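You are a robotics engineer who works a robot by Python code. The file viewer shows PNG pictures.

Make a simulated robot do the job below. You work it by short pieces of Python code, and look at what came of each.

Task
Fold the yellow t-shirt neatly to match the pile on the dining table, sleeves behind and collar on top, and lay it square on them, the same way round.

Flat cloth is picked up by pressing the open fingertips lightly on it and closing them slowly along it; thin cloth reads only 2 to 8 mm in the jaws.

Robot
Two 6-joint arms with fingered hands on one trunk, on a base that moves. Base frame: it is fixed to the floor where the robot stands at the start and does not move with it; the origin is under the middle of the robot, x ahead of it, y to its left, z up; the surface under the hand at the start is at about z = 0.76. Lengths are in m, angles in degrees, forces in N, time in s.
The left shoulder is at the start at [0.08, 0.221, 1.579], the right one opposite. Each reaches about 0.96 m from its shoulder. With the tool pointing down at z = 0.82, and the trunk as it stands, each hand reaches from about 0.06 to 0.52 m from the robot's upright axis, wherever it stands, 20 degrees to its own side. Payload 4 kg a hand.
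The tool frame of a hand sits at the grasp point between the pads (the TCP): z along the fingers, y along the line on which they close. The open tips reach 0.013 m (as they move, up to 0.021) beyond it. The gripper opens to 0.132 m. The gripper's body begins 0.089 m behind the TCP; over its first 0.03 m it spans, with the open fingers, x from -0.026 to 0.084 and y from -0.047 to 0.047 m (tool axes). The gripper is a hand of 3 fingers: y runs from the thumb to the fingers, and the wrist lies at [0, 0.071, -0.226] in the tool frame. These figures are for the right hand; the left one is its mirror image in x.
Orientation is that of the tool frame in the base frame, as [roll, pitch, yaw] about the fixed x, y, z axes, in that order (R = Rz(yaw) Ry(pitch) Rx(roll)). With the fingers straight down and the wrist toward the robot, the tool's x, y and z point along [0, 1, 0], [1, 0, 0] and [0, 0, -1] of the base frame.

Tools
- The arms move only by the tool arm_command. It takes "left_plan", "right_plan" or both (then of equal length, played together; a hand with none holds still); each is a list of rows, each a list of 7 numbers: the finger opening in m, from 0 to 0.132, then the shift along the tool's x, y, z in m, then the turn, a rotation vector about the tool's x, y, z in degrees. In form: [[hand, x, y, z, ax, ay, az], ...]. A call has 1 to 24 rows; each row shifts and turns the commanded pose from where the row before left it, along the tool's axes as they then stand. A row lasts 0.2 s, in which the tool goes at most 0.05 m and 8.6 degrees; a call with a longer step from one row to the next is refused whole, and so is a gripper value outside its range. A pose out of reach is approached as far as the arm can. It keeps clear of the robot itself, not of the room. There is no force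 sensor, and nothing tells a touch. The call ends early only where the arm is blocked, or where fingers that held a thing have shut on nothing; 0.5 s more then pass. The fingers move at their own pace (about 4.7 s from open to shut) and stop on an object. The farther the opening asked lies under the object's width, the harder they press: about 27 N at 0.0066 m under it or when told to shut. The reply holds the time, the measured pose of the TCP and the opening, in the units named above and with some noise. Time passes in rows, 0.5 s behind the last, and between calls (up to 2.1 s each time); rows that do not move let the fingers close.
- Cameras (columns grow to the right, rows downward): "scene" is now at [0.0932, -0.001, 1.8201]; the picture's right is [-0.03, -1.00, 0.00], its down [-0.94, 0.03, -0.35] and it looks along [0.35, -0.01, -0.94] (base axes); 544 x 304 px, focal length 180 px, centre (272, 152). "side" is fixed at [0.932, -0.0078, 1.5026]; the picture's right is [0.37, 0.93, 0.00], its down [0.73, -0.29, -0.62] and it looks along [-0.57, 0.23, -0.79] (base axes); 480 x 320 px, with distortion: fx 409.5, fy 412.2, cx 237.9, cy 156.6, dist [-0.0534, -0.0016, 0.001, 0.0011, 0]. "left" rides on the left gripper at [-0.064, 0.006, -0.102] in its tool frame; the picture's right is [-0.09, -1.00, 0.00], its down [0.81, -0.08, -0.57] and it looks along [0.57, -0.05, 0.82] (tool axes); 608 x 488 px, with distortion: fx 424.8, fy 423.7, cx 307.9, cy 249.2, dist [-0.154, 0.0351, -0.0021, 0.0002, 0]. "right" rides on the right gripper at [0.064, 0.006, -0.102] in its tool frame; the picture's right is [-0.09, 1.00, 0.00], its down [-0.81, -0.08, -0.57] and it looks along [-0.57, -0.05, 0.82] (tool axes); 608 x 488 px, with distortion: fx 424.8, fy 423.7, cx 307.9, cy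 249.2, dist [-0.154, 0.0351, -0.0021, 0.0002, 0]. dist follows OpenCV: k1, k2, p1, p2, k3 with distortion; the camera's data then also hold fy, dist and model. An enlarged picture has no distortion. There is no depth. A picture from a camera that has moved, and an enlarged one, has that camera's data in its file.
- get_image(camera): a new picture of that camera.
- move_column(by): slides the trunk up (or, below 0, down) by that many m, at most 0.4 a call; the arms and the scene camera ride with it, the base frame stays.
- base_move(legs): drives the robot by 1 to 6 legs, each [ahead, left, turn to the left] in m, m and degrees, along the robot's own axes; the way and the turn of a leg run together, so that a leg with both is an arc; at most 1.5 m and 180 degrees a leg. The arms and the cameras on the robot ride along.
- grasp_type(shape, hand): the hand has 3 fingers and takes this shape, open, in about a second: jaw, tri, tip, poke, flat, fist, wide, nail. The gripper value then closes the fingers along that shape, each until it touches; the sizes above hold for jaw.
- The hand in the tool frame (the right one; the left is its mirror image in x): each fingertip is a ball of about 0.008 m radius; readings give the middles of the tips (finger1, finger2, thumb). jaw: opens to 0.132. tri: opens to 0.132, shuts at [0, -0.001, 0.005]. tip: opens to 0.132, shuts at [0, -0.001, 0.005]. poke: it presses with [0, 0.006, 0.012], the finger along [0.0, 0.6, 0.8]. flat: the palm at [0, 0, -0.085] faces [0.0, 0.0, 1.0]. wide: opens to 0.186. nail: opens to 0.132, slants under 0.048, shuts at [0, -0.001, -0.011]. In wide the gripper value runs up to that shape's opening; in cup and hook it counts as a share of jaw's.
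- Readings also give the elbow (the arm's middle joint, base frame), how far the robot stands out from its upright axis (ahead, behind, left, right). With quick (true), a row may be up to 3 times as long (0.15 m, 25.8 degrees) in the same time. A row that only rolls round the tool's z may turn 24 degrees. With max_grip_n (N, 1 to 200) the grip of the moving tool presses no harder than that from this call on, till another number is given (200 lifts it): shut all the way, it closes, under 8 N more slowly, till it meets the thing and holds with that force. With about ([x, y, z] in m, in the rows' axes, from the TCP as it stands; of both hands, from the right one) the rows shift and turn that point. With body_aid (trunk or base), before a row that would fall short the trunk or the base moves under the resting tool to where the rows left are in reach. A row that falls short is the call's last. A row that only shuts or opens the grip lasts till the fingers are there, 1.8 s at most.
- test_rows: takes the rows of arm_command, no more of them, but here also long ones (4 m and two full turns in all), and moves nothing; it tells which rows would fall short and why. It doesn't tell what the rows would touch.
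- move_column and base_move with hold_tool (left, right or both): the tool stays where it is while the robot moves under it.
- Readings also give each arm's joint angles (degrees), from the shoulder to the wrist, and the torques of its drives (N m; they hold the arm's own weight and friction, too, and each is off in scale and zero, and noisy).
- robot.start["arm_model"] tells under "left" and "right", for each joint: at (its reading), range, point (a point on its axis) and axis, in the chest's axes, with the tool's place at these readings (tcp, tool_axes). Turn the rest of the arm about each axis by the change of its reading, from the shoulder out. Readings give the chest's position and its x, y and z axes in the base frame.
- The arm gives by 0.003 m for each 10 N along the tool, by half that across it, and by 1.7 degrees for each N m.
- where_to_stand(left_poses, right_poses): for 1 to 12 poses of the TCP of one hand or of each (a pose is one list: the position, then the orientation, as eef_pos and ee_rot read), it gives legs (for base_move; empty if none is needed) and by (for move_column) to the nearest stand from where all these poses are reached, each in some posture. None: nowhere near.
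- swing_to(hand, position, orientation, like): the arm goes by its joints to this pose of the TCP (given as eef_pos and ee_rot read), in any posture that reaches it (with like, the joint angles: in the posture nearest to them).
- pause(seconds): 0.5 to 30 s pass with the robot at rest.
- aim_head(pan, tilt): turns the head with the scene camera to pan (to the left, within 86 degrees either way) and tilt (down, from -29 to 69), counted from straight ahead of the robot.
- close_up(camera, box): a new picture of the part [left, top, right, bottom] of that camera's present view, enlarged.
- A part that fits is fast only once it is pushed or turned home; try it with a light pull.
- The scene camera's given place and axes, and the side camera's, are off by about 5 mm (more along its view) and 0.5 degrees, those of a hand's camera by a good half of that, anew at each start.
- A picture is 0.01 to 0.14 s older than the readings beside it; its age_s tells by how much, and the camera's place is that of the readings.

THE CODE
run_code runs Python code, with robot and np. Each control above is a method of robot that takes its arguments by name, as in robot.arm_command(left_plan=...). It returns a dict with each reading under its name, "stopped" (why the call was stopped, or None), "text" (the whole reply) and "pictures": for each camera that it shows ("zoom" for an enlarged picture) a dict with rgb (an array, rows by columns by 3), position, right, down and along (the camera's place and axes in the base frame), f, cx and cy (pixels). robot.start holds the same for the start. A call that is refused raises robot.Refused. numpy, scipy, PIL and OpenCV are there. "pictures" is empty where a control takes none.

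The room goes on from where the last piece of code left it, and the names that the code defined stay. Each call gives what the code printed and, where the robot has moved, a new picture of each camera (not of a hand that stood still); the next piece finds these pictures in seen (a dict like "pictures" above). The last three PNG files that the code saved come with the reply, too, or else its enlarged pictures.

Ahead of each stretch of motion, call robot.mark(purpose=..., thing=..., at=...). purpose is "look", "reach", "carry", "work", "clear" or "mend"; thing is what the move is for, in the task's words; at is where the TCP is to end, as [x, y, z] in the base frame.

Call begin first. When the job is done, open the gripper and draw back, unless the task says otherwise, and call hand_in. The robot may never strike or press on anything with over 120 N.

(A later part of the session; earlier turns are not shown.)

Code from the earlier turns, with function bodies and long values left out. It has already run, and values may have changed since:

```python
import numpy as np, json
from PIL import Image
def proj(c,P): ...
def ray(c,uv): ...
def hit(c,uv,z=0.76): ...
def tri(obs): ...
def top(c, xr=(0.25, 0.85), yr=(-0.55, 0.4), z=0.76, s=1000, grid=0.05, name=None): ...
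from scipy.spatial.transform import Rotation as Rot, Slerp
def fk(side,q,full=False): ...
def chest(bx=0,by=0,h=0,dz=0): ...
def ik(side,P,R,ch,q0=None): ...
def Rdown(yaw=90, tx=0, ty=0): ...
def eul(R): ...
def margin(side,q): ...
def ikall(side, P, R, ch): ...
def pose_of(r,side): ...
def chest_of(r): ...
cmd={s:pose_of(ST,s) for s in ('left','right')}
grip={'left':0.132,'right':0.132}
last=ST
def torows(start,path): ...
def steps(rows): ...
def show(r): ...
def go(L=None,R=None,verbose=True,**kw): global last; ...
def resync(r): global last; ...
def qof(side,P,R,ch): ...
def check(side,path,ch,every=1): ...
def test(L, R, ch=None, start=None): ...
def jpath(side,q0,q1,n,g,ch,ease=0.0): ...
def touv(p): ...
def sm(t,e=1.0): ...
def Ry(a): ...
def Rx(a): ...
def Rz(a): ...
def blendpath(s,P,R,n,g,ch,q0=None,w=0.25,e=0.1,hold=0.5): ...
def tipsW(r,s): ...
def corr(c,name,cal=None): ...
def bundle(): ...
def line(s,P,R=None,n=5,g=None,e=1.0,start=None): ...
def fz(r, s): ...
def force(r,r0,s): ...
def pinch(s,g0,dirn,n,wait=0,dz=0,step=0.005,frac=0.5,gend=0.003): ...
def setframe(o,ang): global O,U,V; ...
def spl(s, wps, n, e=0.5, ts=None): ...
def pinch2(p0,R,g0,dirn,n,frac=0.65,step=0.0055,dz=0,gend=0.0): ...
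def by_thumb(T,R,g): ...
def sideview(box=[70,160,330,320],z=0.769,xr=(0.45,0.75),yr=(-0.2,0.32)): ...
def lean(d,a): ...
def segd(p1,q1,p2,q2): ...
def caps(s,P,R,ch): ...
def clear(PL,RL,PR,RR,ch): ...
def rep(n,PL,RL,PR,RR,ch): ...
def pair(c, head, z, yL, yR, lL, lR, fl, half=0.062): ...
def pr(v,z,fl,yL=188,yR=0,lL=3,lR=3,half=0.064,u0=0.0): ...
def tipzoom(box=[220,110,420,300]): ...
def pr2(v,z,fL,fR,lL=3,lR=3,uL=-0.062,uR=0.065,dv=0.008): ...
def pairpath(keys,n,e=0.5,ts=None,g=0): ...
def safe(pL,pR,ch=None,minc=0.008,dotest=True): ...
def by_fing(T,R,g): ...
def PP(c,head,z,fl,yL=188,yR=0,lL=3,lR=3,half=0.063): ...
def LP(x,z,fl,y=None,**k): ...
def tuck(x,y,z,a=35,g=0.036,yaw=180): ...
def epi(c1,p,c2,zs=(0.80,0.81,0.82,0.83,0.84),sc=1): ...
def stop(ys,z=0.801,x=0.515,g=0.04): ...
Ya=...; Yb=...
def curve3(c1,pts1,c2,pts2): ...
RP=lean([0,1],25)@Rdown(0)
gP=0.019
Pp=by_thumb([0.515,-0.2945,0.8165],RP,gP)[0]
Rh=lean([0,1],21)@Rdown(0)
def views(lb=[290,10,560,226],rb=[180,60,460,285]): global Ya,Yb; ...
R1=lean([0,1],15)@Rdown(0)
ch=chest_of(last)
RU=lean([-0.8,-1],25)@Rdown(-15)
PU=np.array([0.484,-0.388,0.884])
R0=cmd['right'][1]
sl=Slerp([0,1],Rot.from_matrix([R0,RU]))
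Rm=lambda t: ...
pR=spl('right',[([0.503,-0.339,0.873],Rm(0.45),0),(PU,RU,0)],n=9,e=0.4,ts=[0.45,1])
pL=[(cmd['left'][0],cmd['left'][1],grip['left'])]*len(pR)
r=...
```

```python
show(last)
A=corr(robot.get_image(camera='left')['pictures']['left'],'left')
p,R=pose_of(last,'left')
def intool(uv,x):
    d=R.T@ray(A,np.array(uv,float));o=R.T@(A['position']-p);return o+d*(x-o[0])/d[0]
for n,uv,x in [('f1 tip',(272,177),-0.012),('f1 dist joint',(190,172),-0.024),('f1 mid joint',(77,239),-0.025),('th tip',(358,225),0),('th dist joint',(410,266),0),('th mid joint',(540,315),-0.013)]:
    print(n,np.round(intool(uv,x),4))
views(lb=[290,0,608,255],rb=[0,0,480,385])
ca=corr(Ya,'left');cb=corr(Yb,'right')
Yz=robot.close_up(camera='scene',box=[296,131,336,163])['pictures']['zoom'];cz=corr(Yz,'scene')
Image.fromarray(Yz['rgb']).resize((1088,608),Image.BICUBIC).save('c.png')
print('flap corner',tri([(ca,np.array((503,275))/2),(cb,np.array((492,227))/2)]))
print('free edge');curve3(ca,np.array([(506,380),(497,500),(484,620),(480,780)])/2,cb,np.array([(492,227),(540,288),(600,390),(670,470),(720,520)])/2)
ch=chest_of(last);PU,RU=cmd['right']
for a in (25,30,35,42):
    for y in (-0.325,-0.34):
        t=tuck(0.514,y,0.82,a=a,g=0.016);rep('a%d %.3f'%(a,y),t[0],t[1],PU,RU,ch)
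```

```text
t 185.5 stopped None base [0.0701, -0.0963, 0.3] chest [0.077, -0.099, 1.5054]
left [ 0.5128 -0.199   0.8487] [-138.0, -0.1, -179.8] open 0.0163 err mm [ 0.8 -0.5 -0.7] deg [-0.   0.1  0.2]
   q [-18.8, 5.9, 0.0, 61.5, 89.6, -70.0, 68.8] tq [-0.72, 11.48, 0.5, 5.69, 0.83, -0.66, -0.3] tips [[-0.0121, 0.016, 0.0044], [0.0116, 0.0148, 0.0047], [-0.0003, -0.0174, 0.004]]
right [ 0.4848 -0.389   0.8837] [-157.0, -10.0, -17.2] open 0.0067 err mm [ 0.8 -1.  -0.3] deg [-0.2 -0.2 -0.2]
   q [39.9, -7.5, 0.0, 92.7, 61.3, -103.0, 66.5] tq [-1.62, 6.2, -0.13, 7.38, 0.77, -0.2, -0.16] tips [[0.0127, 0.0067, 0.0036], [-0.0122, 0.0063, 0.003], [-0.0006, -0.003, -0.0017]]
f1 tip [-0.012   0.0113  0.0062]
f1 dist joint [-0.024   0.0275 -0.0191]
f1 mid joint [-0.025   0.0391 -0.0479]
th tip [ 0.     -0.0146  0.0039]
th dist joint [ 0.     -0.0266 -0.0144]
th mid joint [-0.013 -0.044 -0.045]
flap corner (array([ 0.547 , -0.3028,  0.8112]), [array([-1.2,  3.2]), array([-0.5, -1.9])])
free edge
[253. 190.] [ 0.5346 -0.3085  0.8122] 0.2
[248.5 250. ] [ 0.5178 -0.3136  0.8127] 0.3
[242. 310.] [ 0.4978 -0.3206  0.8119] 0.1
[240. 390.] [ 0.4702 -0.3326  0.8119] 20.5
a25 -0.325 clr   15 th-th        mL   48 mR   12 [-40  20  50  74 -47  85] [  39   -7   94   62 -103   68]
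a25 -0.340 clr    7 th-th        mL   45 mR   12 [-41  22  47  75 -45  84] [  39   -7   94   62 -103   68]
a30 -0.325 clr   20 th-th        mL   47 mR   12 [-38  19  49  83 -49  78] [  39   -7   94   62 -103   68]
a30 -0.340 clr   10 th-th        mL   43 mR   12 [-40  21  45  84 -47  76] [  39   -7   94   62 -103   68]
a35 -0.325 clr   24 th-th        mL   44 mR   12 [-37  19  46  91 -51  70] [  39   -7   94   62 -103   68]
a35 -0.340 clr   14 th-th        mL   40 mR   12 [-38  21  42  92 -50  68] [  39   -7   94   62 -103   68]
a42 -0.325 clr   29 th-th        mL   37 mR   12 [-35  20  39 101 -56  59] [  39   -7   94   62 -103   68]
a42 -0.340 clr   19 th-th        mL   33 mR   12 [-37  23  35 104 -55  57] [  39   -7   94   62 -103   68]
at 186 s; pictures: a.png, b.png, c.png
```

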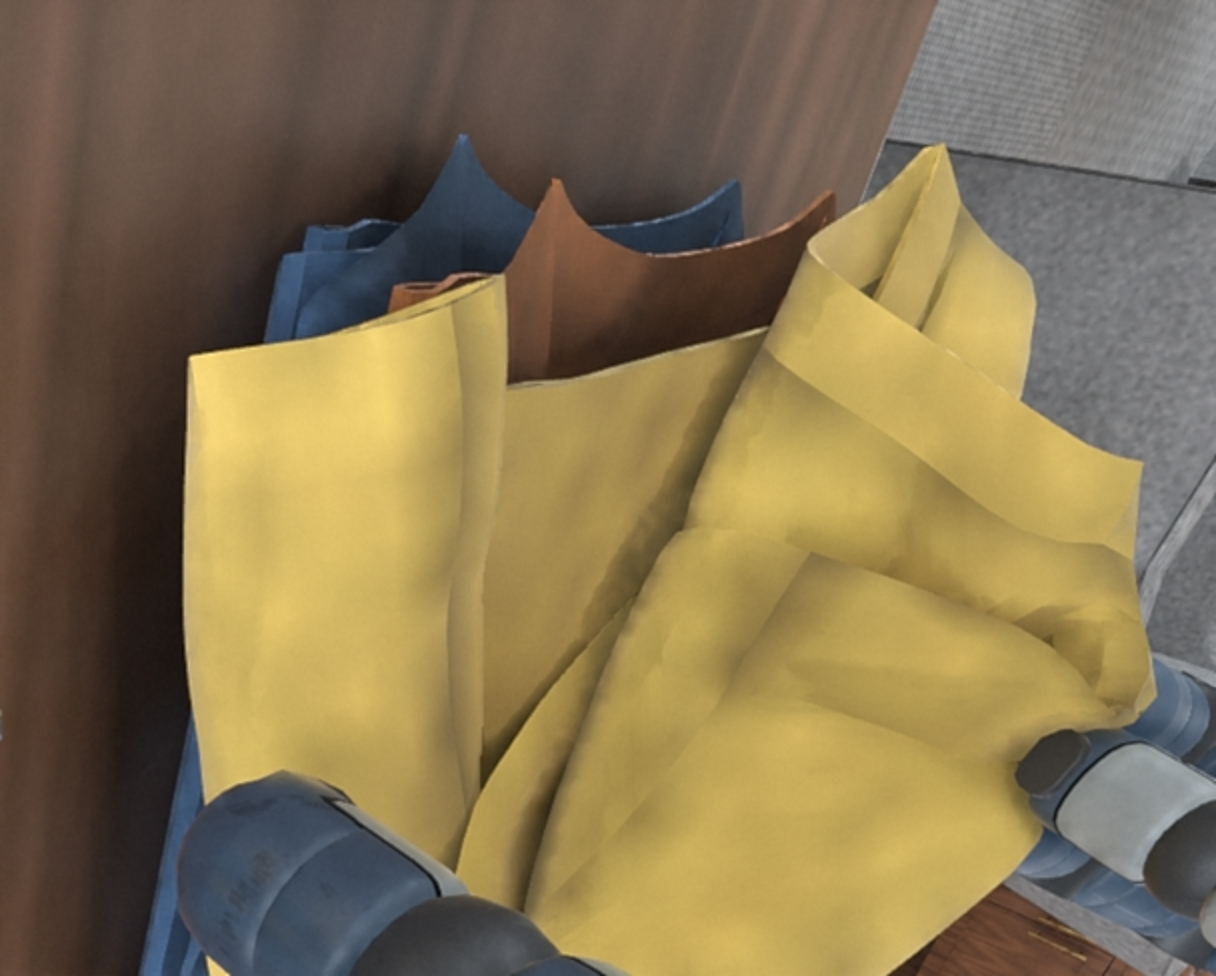

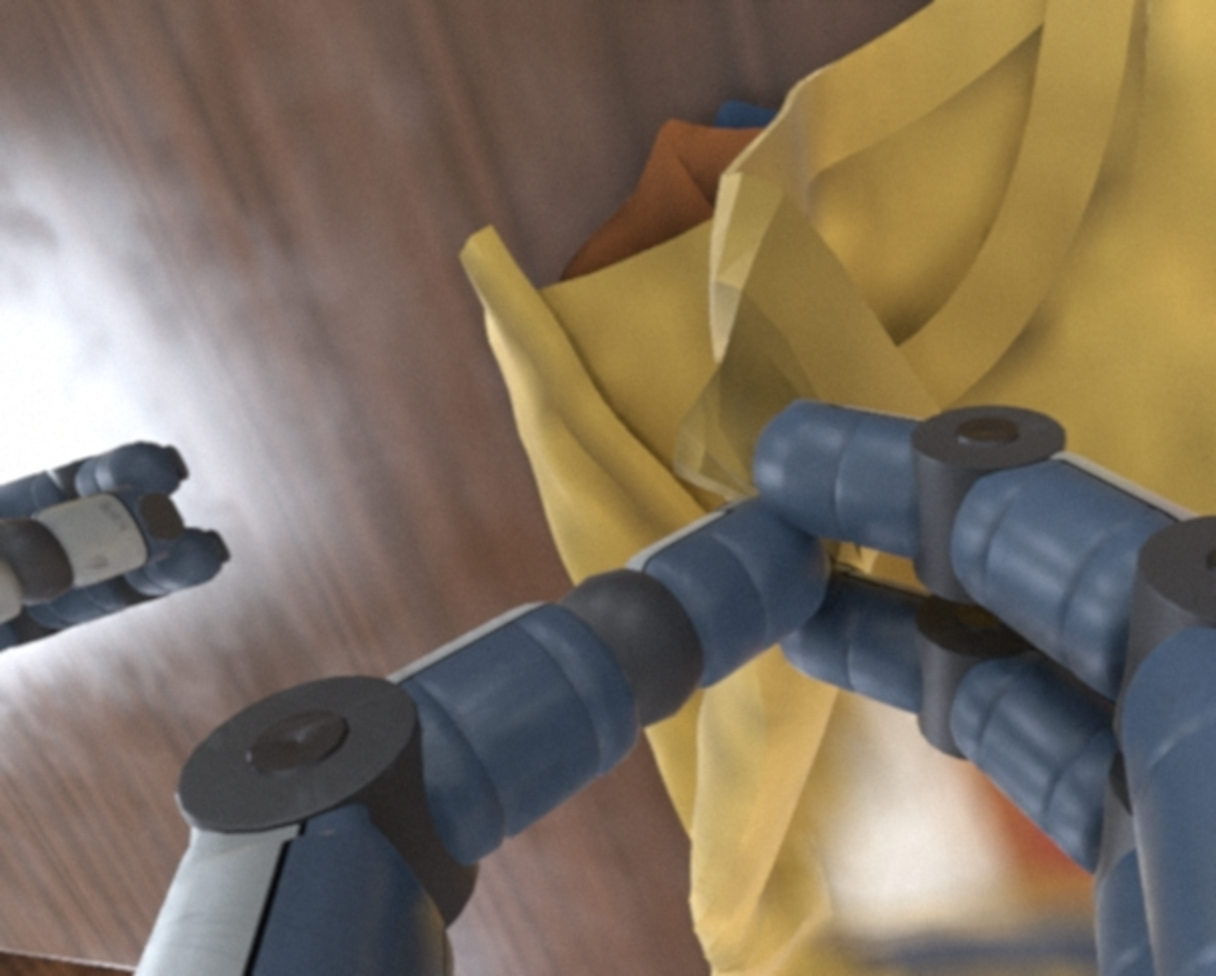

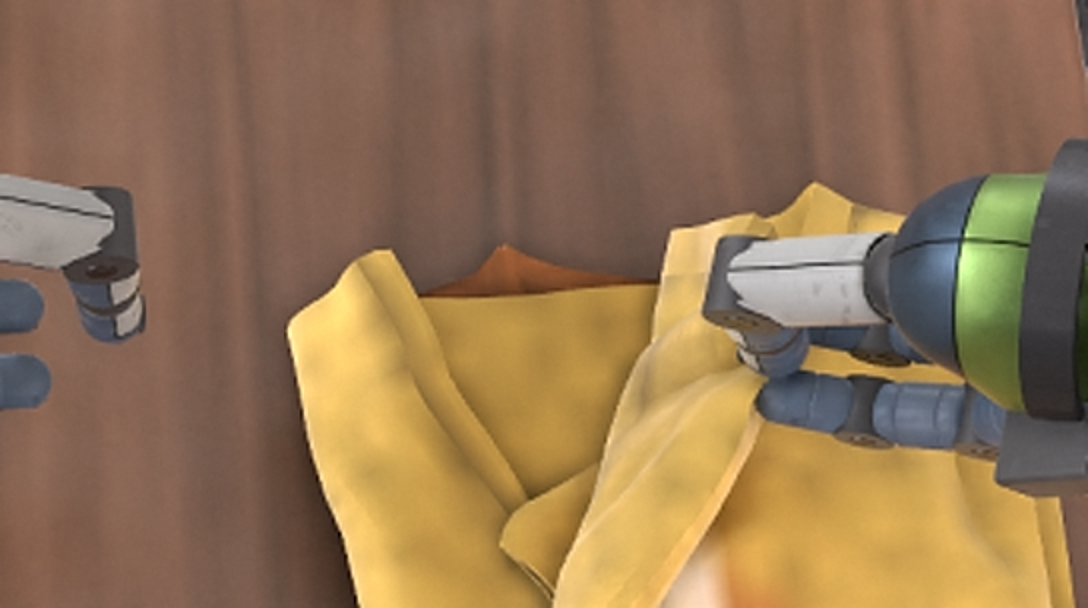

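```python
X=0.516
w1=tuck(X,-0.222,0.797,a=41,g=0.054);w2=tuck(X,-0.249,0.781,a=40,g=0.058);w3=tuck(X,-0.267,0.779,a=40,g=0.058)
pL=spl('left',[w1,w2,w3],n=11,e=0.4,ts=[0.5,0.78,1])
pR=[(cmd['right'][0],cmd['right'][1],0)]*len(pL)
for p,R,g in pL[3:]: print(np.round(p+R@np.array([0,g/2+0.008,0.005]),3),np.round(p+R@np.array([0,-g/2-0.008,0.004]),3),round(g,3))
if safe(pL,pR):
    robot.mark(purpose='mend',thing="yellow t-shirt's flared lower corner",at=[float(v) for v in w3[0]])
    r=go(pL,None);print(np.round(tipsW(r,'left'),4))
    views(lb=[60,0,608,440],rb=[0,0,480,385])
```

```text
[ 0.515 -0.211  0.809] [ 0.515 -0.254  0.848] 0.042
[ 0.516 -0.218  0.801] [ 0.516 -0.267  0.845] 0.05
[ 0.516 -0.227  0.794] [ 0.516 -0.28   0.841] 0.055
[ 0.516 -0.238  0.786] [ 0.516 -0.292  0.834] 0.056
[ 0.516 -0.248  0.781] [ 0.516 -0.303  0.83 ] 0.058
[ 0.516 -0.256  0.78 ] [ 0.516 -0.312  0.828] 0.058
[ 0.516 -0.262  0.779] [ 0.516 -0.318  0.828] 0.058
[ 0.516 -0.267  0.779] [ 0.516 -0.323  0.827] 0.058
min clr 74 th-th 10 margins 33.5 11.8 (np.float64(0.0135), np.float64(0.38)) (np.float64(0.0), np.float64(0.0))
every row is in reach
t 189.1 stopped None base [0.0701, -0.0963, 0.3] chest [0.0773, -0.0995, 1.5054]
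left [ 0.5169 -0.2923  0.806 ] [-140.0, 0.2, -179.9] open 0.0574 err mm [ 0.9 -0.2 -0.6] deg [ 0.  -0.2  0.1]
   q [-31.3, 20.9, 0.0, 32.5, 101.0, -59.4, 52.9] tq [-0.58, 15.23, -0.57, 4.76, 0.86, -0.86, -0.39] tips [[-0.0115, 0.0372, 0.0058], [0.0122, 0.0358, 0.0051], [-0.0003, -0.0376, 0.0043]]
right [ 0.4847 -0.3895  0.8833] [-157.1, -9.9, -17.1] open 0.0067 err mm [ 0.7 -1.5 -0.7] deg [-0.3 -0.1 -0.1]
   q [39.9, -7.6, 0.0, 92.7, 61.2, -103.0, 66.5] tq [-1.95, 5.6, 0.05, 7.75, 0.84, -0.18, -0.14] tips [[0.0127, 0.0067, 0.0036], [-0.0122, 0.0063, 0.003], [-0.0006, -0.003, -0.0017]]
[[ 0.5285 -0.2675  0.7777]
 [ 0.5048 -0.2682  0.779 ]
 [ 0.5172 -0.3239  0.8269]]
at 190 s; pictures: scene, left, side, a.png, b.png
```

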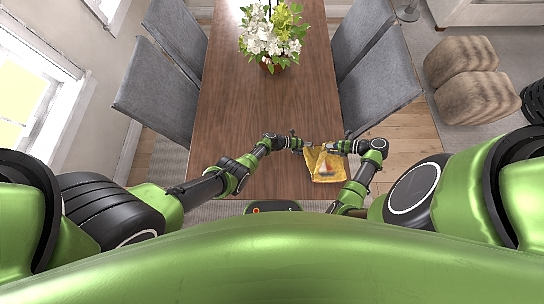

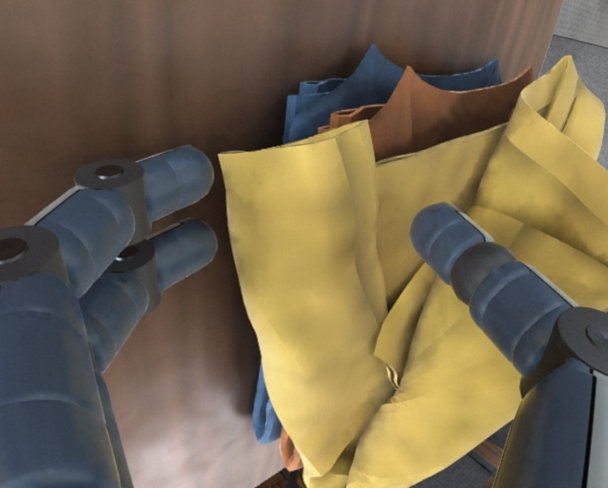

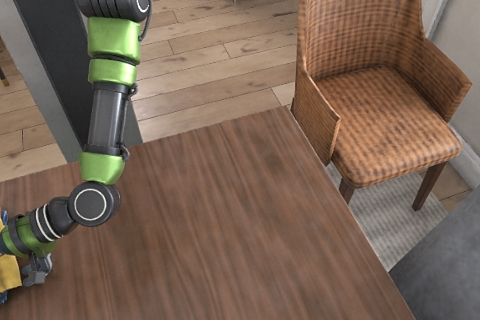

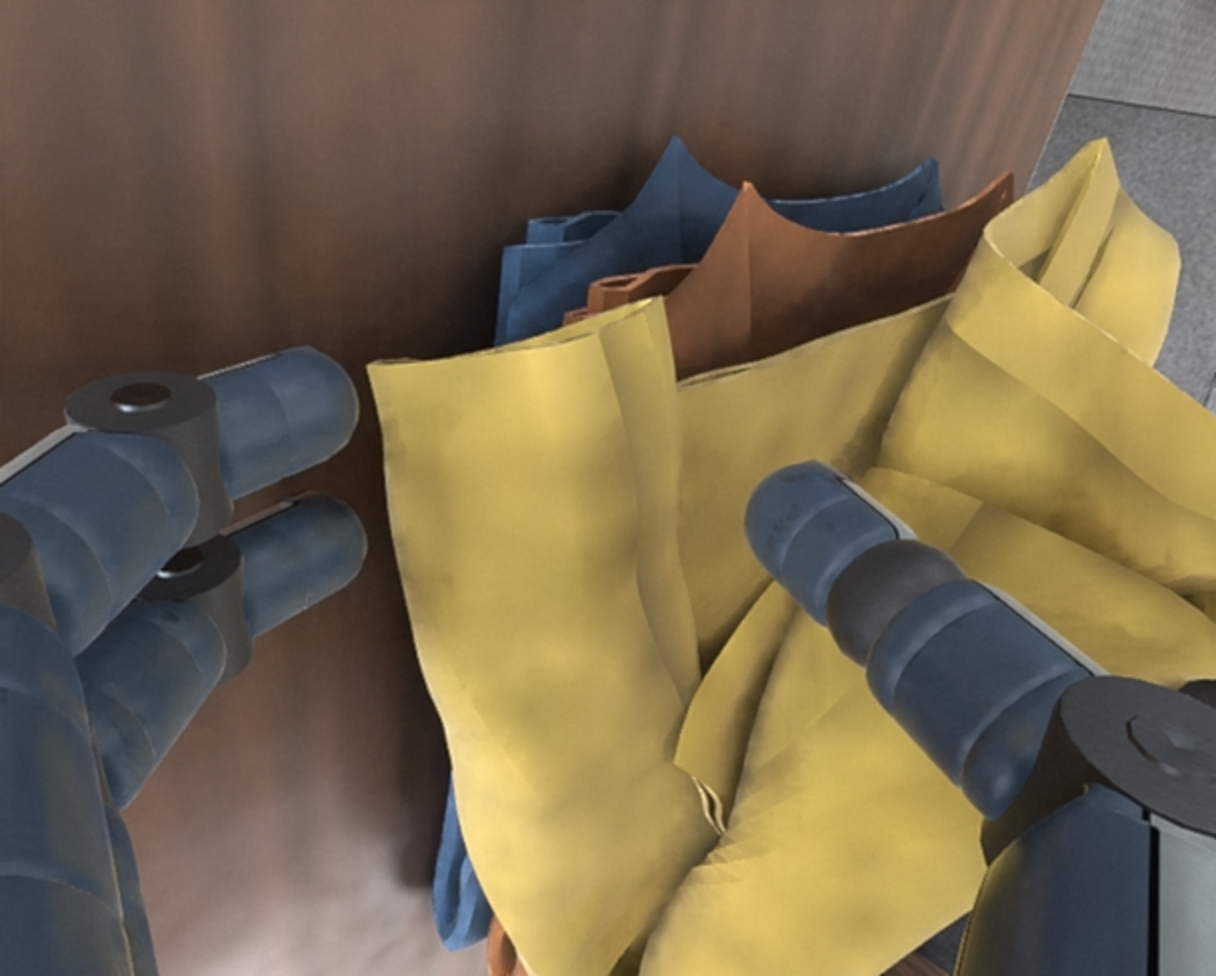

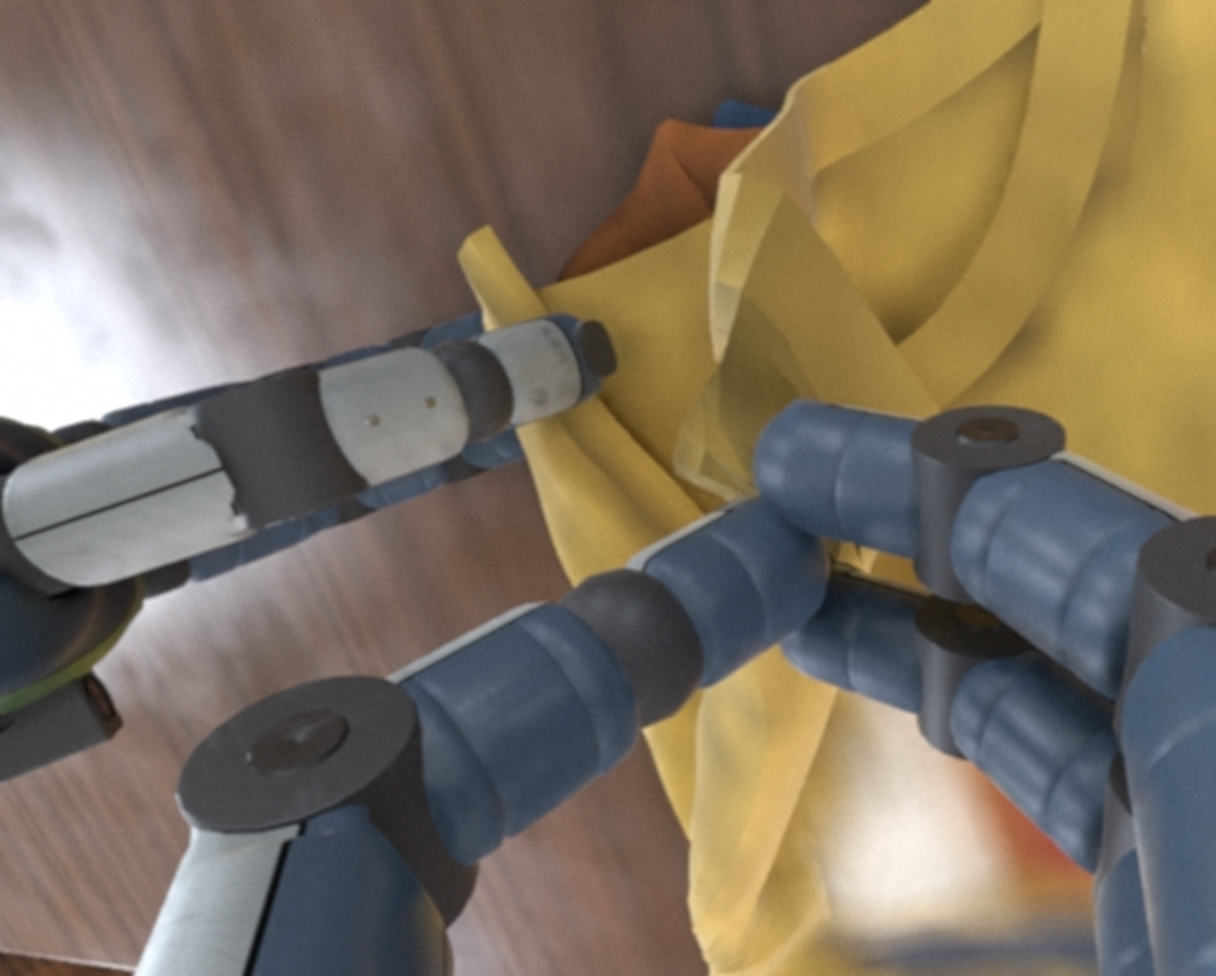

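```python
ws=[tuck(X,-0.279,0.782,a=40,g=0.055),tuck(X,-0.284,0.798,a=40,g=0.043),tuck(X,-0.289,0.814,a=40,g=0.03),tuck(X,-0.300,0.824,a=40,g=0.018)]
pL=spl('left',ws,n=10,e=0.2,ts=[0.22,0.5,0.77,1])
pR=[(cmd['right'][0],cmd['right'][1],0)]*len(pL)
if safe(pL,pR):
    robot.mark(purpose='mend',thing="yellow t-shirt's flared lower corner",at=[float(v) for v in ws[-1][0]])
    r=go(pL,None);print(np.round(tipsW(r,'left'),4))
    views(lb=[100,30,560,400],rb=[0,0,480,385])
    Yz=robot.close_up(camera='scene',box=[296,131,336,163])['pictures']['zoom'];Image.fromarray(Yz['rgb']).resize((1088,608),Image.BICUBIC).save('c.png')
```

```text
min clr 42 th-th 9 margins 32.1 11.8 (np.float64(0.0059), np.float64(0.0)) (np.float64(0.0), np.float64(0.0))
every row is in reach
t 193.0 stopped None base [0.0701, -0.0963, 0.3] chest [0.0771, -0.0994, 1.5054]
left [ 0.5172 -0.3098  0.8383] [-139.9, 0.2, -179.8] open 0.0098 err mm [ 1.2  0.  -0.5] deg [-0.1 -0.2  0.2]
   q [-33.3, 16.7, 0.0, 46.0, 96.5, -56.3, 63.3] tq [-0.14, 15.0, -0.37, 5.88, 0.79, -0.86, -0.29] tips [[-0.0121, 0.0133, 0.0049], [0.0121, 0.011, 0.0051], [-0.0002, -0.0101, 0.0032]]
right [ 0.4846 -0.3895  0.8833] [-157.1, -9.9, -17.1] open 0.0067 err mm [ 0.6 -1.5 -0.7] deg [-0.3 -0.1 -0.1]
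   q [39.9, -7.6, 0.0, 92.7, 61.2, -103.0, 66.5] tq [-1.95, 5.73, 0.12, 7.62, 0.84, -0.17, -0.13] tips [[0.0127, 0.0067, 0.0036], [-0.0122, 0.0063, 0.003], [-0.0006, -0.003, -0.0017]]
[[ 0.5293 -0.3027  0.826 ]
 [ 0.5051 -0.3047  0.8273]
 [ 0.5174 -0.3196  0.8424]]
at 193 s; pictures: scene, left, side, a.png, b.png, c.png
```

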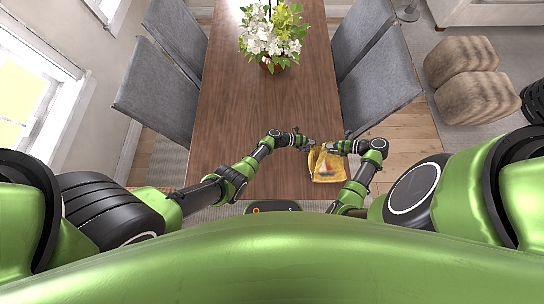

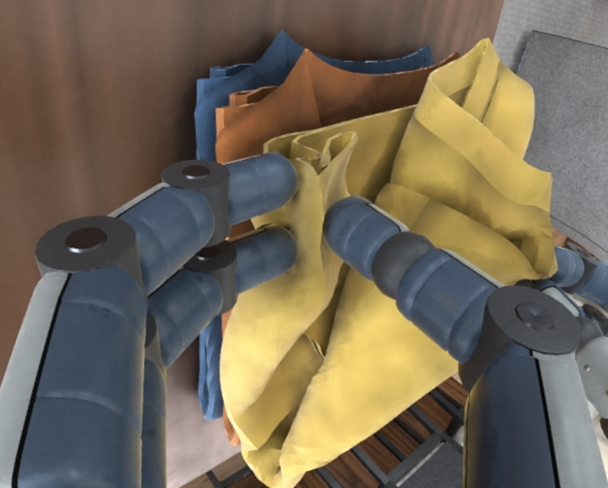

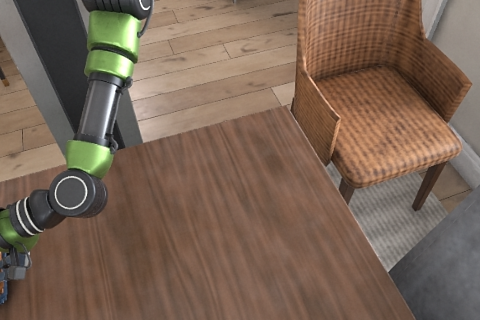

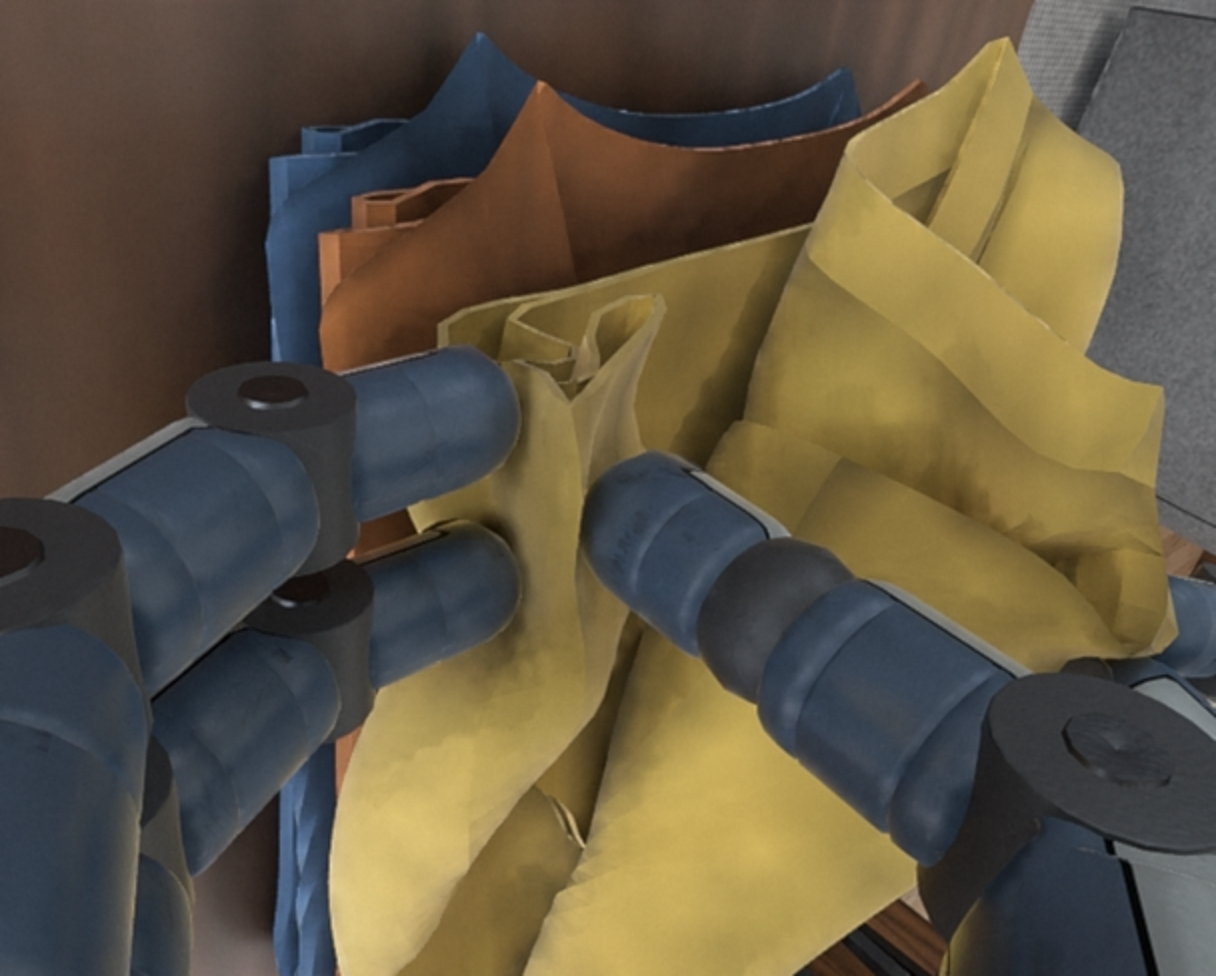

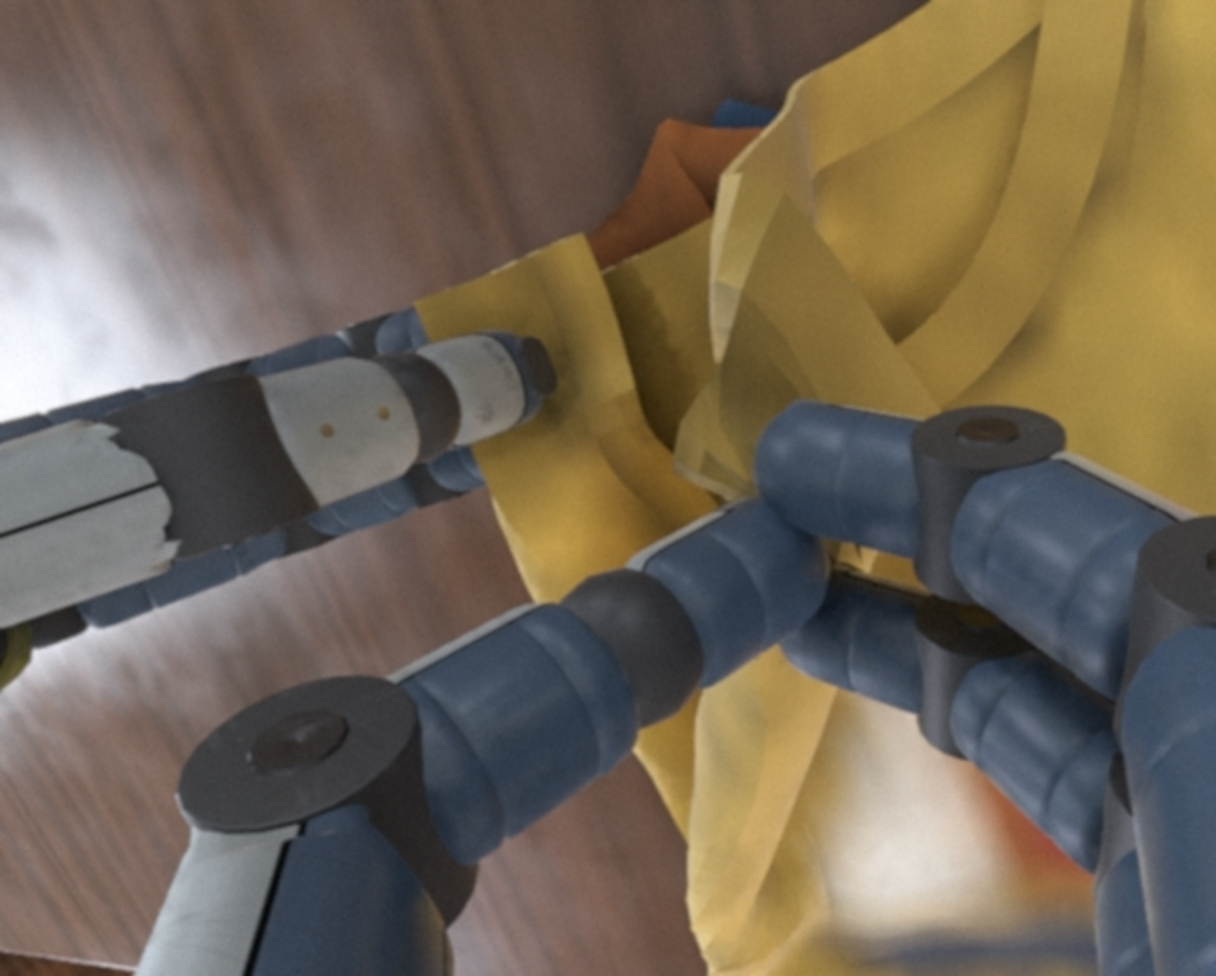

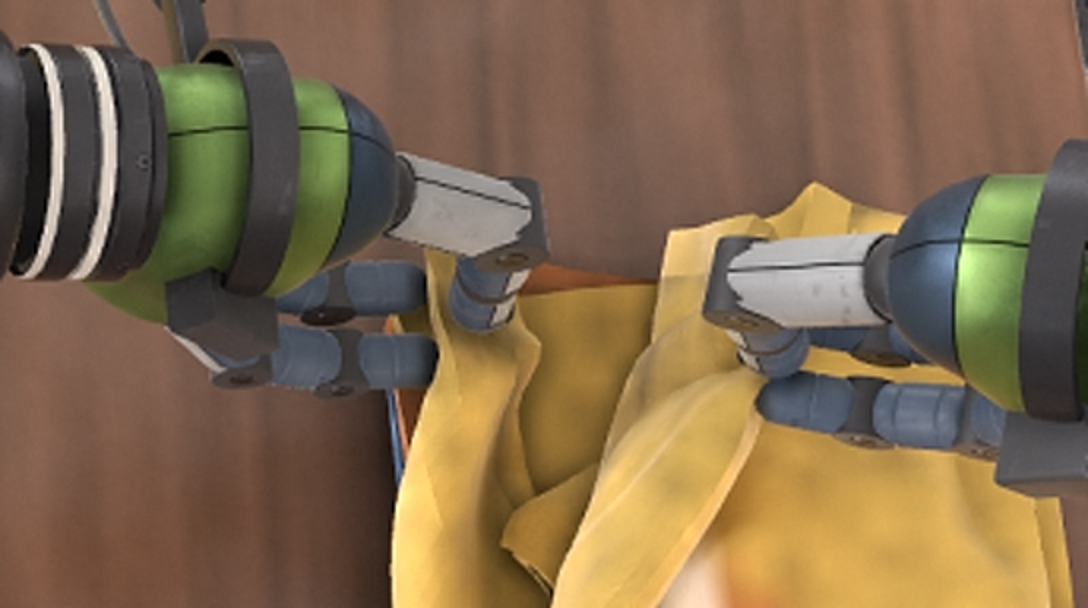

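```python
ca=corr(Ya,'left');cb=corr(Yb,'right');cz=corr(Yz,'scene')
print('flap corner',tri([(ca,np.array((660,297))/2),(cb,np.array((583,235))/2)]))
print('old crease',tri([(ca,np.array((572,400))/2),(cb,np.array((415,302))/2)]))
for z in (0.80,0.805,0.81): print(z,'fold corner',np.round(hit(ca,np.array((440,320))/2,z),4),'fold',np.round(hit(ca,np.array((412,510))/2,z),4),'hem',np.round(hit(ca,np.array((810,226))/2,z),4))
print('orange corner',np.round(hit(ca,np.array((321,235))/2,0.785),4),np.round(hit(ca,np.array((322,330))/2,0.791),4),'tip',np.round(hit(ca,np.array((540,82))/2,0.7926),4),'blue tip',np.round(hit(ca,np.array((480,33))/2,0.772),4))
Y=robot.close_up(camera='scene',box=[292,130,358,188])['pictures']['zoom']; top(corr(Y,'scene'),xr=(0.3,0.65),yr=(-0.55,-0.22),z=0.81,s=2500,grid=0.025,name='c.png')
Z=robot.close_up(camera='left',box=[230,110,400,250])['pictures']['zoom'];Image.fromarray(Z['rgb']).resize((1216,976),Image.BICUBIC).save('a.png')
```

```text
flap corner (array([ 0.5363, -0.3359,  0.8267]), [array([-1. ,  3.3]), array([-0.1, -2.4])])
old crease (array([ 0.5349, -0.3064,  0.8434]), [array([-1.7,  7.6]), array([ 0.1, -4.4])])
0.8 fold corner [ 0.5274 -0.3209  0.8   ] fold [ 0.4974 -0.3167  0.8   ] hem [ 0.531  -0.4036  0.8   ]
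0.805 fold corner [ 0.5298 -0.3173  0.805 ] fold [ 0.5011 -0.3133  0.805 ] hem [ 0.5332 -0.3963  0.805 ]
0.81 fold corner [ 0.5321 -0.3137  0.81  ] fold [ 0.5048 -0.3099  0.81  ] hem [ 0.5354 -0.3891  0.81  ]
orange corner [ 0.5362 -0.3109  0.785 ] [ 0.5252 -0.3072  0.791 ] tip [ 0.556  -0.3421  0.7926] blue tip [ 0.559  -0.3467  0.772 ]
at 193 s; pictures: c.png, a.png
```

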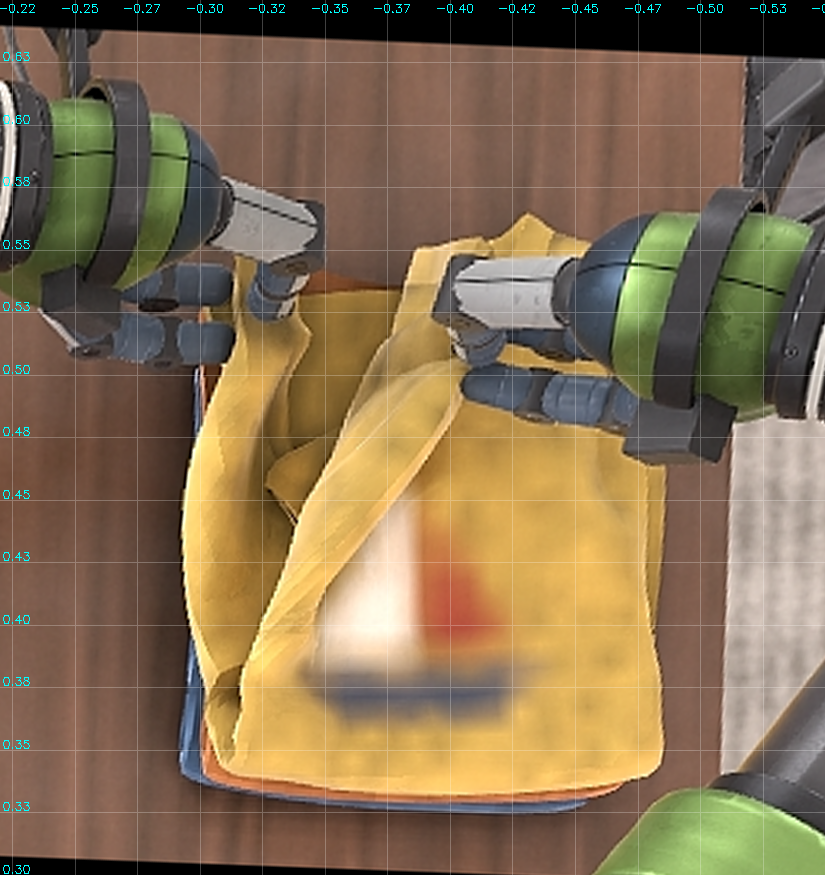

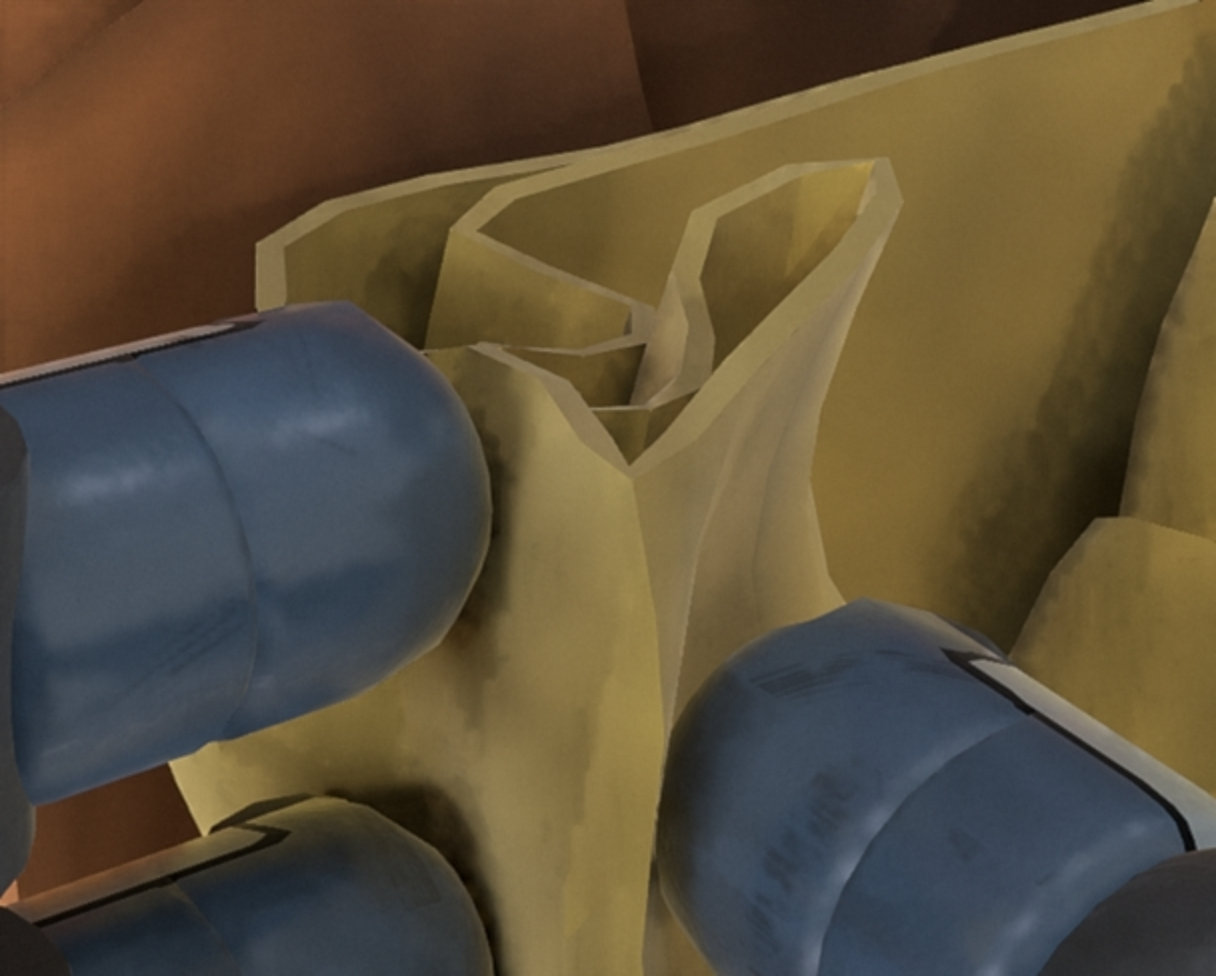

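```python
pL=spl('left',[tuck(X,-0.314,0.824,a=40,g=0.018),tuck(X,-0.327,0.820,a=40,g=0.018)],n=5,e=0.2)
p1=tuck(X,-0.333,0.821,a=40,g=0.024);p2=tuck(X,-0.338,0.821,a=40,g=0.026);p3=tuck(X,-0.342,0.821,a=40,g=0.026);p4=tuck(X,-0.344,0.821,a=40,g=0.026)
pL+=[tuck(X,-0.330,0.8205,a=40,g=0.024),p1,p2,p3,p4]
pR=[(cmd['right'][0],cmd['right'][1],0)]*len(pL)
if safe(pL,pR):
    r0=last
    robot.mark(purpose='mend',thing="yellow t-shirt's flared lower corner",at=[float(v) for v in pL[-1][0]])
    r=go(pL,None);print(np.round(tipsW(r,'left'),4),force(r,r0,'left'))
    views(lb=[60,30,520,400],rb=[0,0,480,385])
    Y=robot.close_up(camera='scene',box=[292,130,358,188])['pictures']['zoom']; top(corr(Y,'scene'),xr=(0.3,0.65),yr=(-0.55,-0.22),z=0.81,s=2500,grid=0.025,name='c.png')
```

```text
min clr 13 th-th 9 margins 35.1 11.8 (np.float64(0.0059), np.float64(0.0)) (np.float64(0.0), np.float64(0.0))
every row is in reach
t 195.5 stopped None base [0.0701, -0.0963, 0.3] chest [0.0772, -0.0997, 1.5054]
left [ 0.5167 -0.3567  0.8386] [-140.0, 0.2, -179.9] open 0.0254 err mm [0.7 0.2 0.3] deg [ 0.  -0.2  0.1]
   q [-38.2, 23.5, 0.0, 35.2, 102.2, -52.6, 57.7] tq [-1.04, 16.48, -0.38, 5.55, 0.76, -0.87, -0.21] tips [[-0.0118, 0.0212, 0.005], [0.012, 0.0208, 0.0052], [-0.0001, -0.0215, 0.0043]]
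right [ 0.4846 -0.3896  0.8833] [-157.1, -9.9, -17.1] open 0.0067 err mm [ 0.6 -1.6 -0.7] deg [-0.3 -0.1 -0.1]
   q [39.9, -7.6, 0.0, 92.7, 61.2, -103.0, 66.5] tq [-2.02, 5.33, 0.09, 7.85, 0.85, -0.14, -0.14] tips [[0.0127, 0.0067, 0.0036], [-0.0122, 0.0063, 0.003], [-0.0006, -0.003, -0.0017]]
[[ 0.5285 -0.3437  0.8212]
 [ 0.5047 -0.3441  0.8212]
 [ 0.5168 -0.3759  0.8491]] [-0.   2.9  1.7]
at 196 s; pictures: scene, left, side, a.png, b.png, c.png
```

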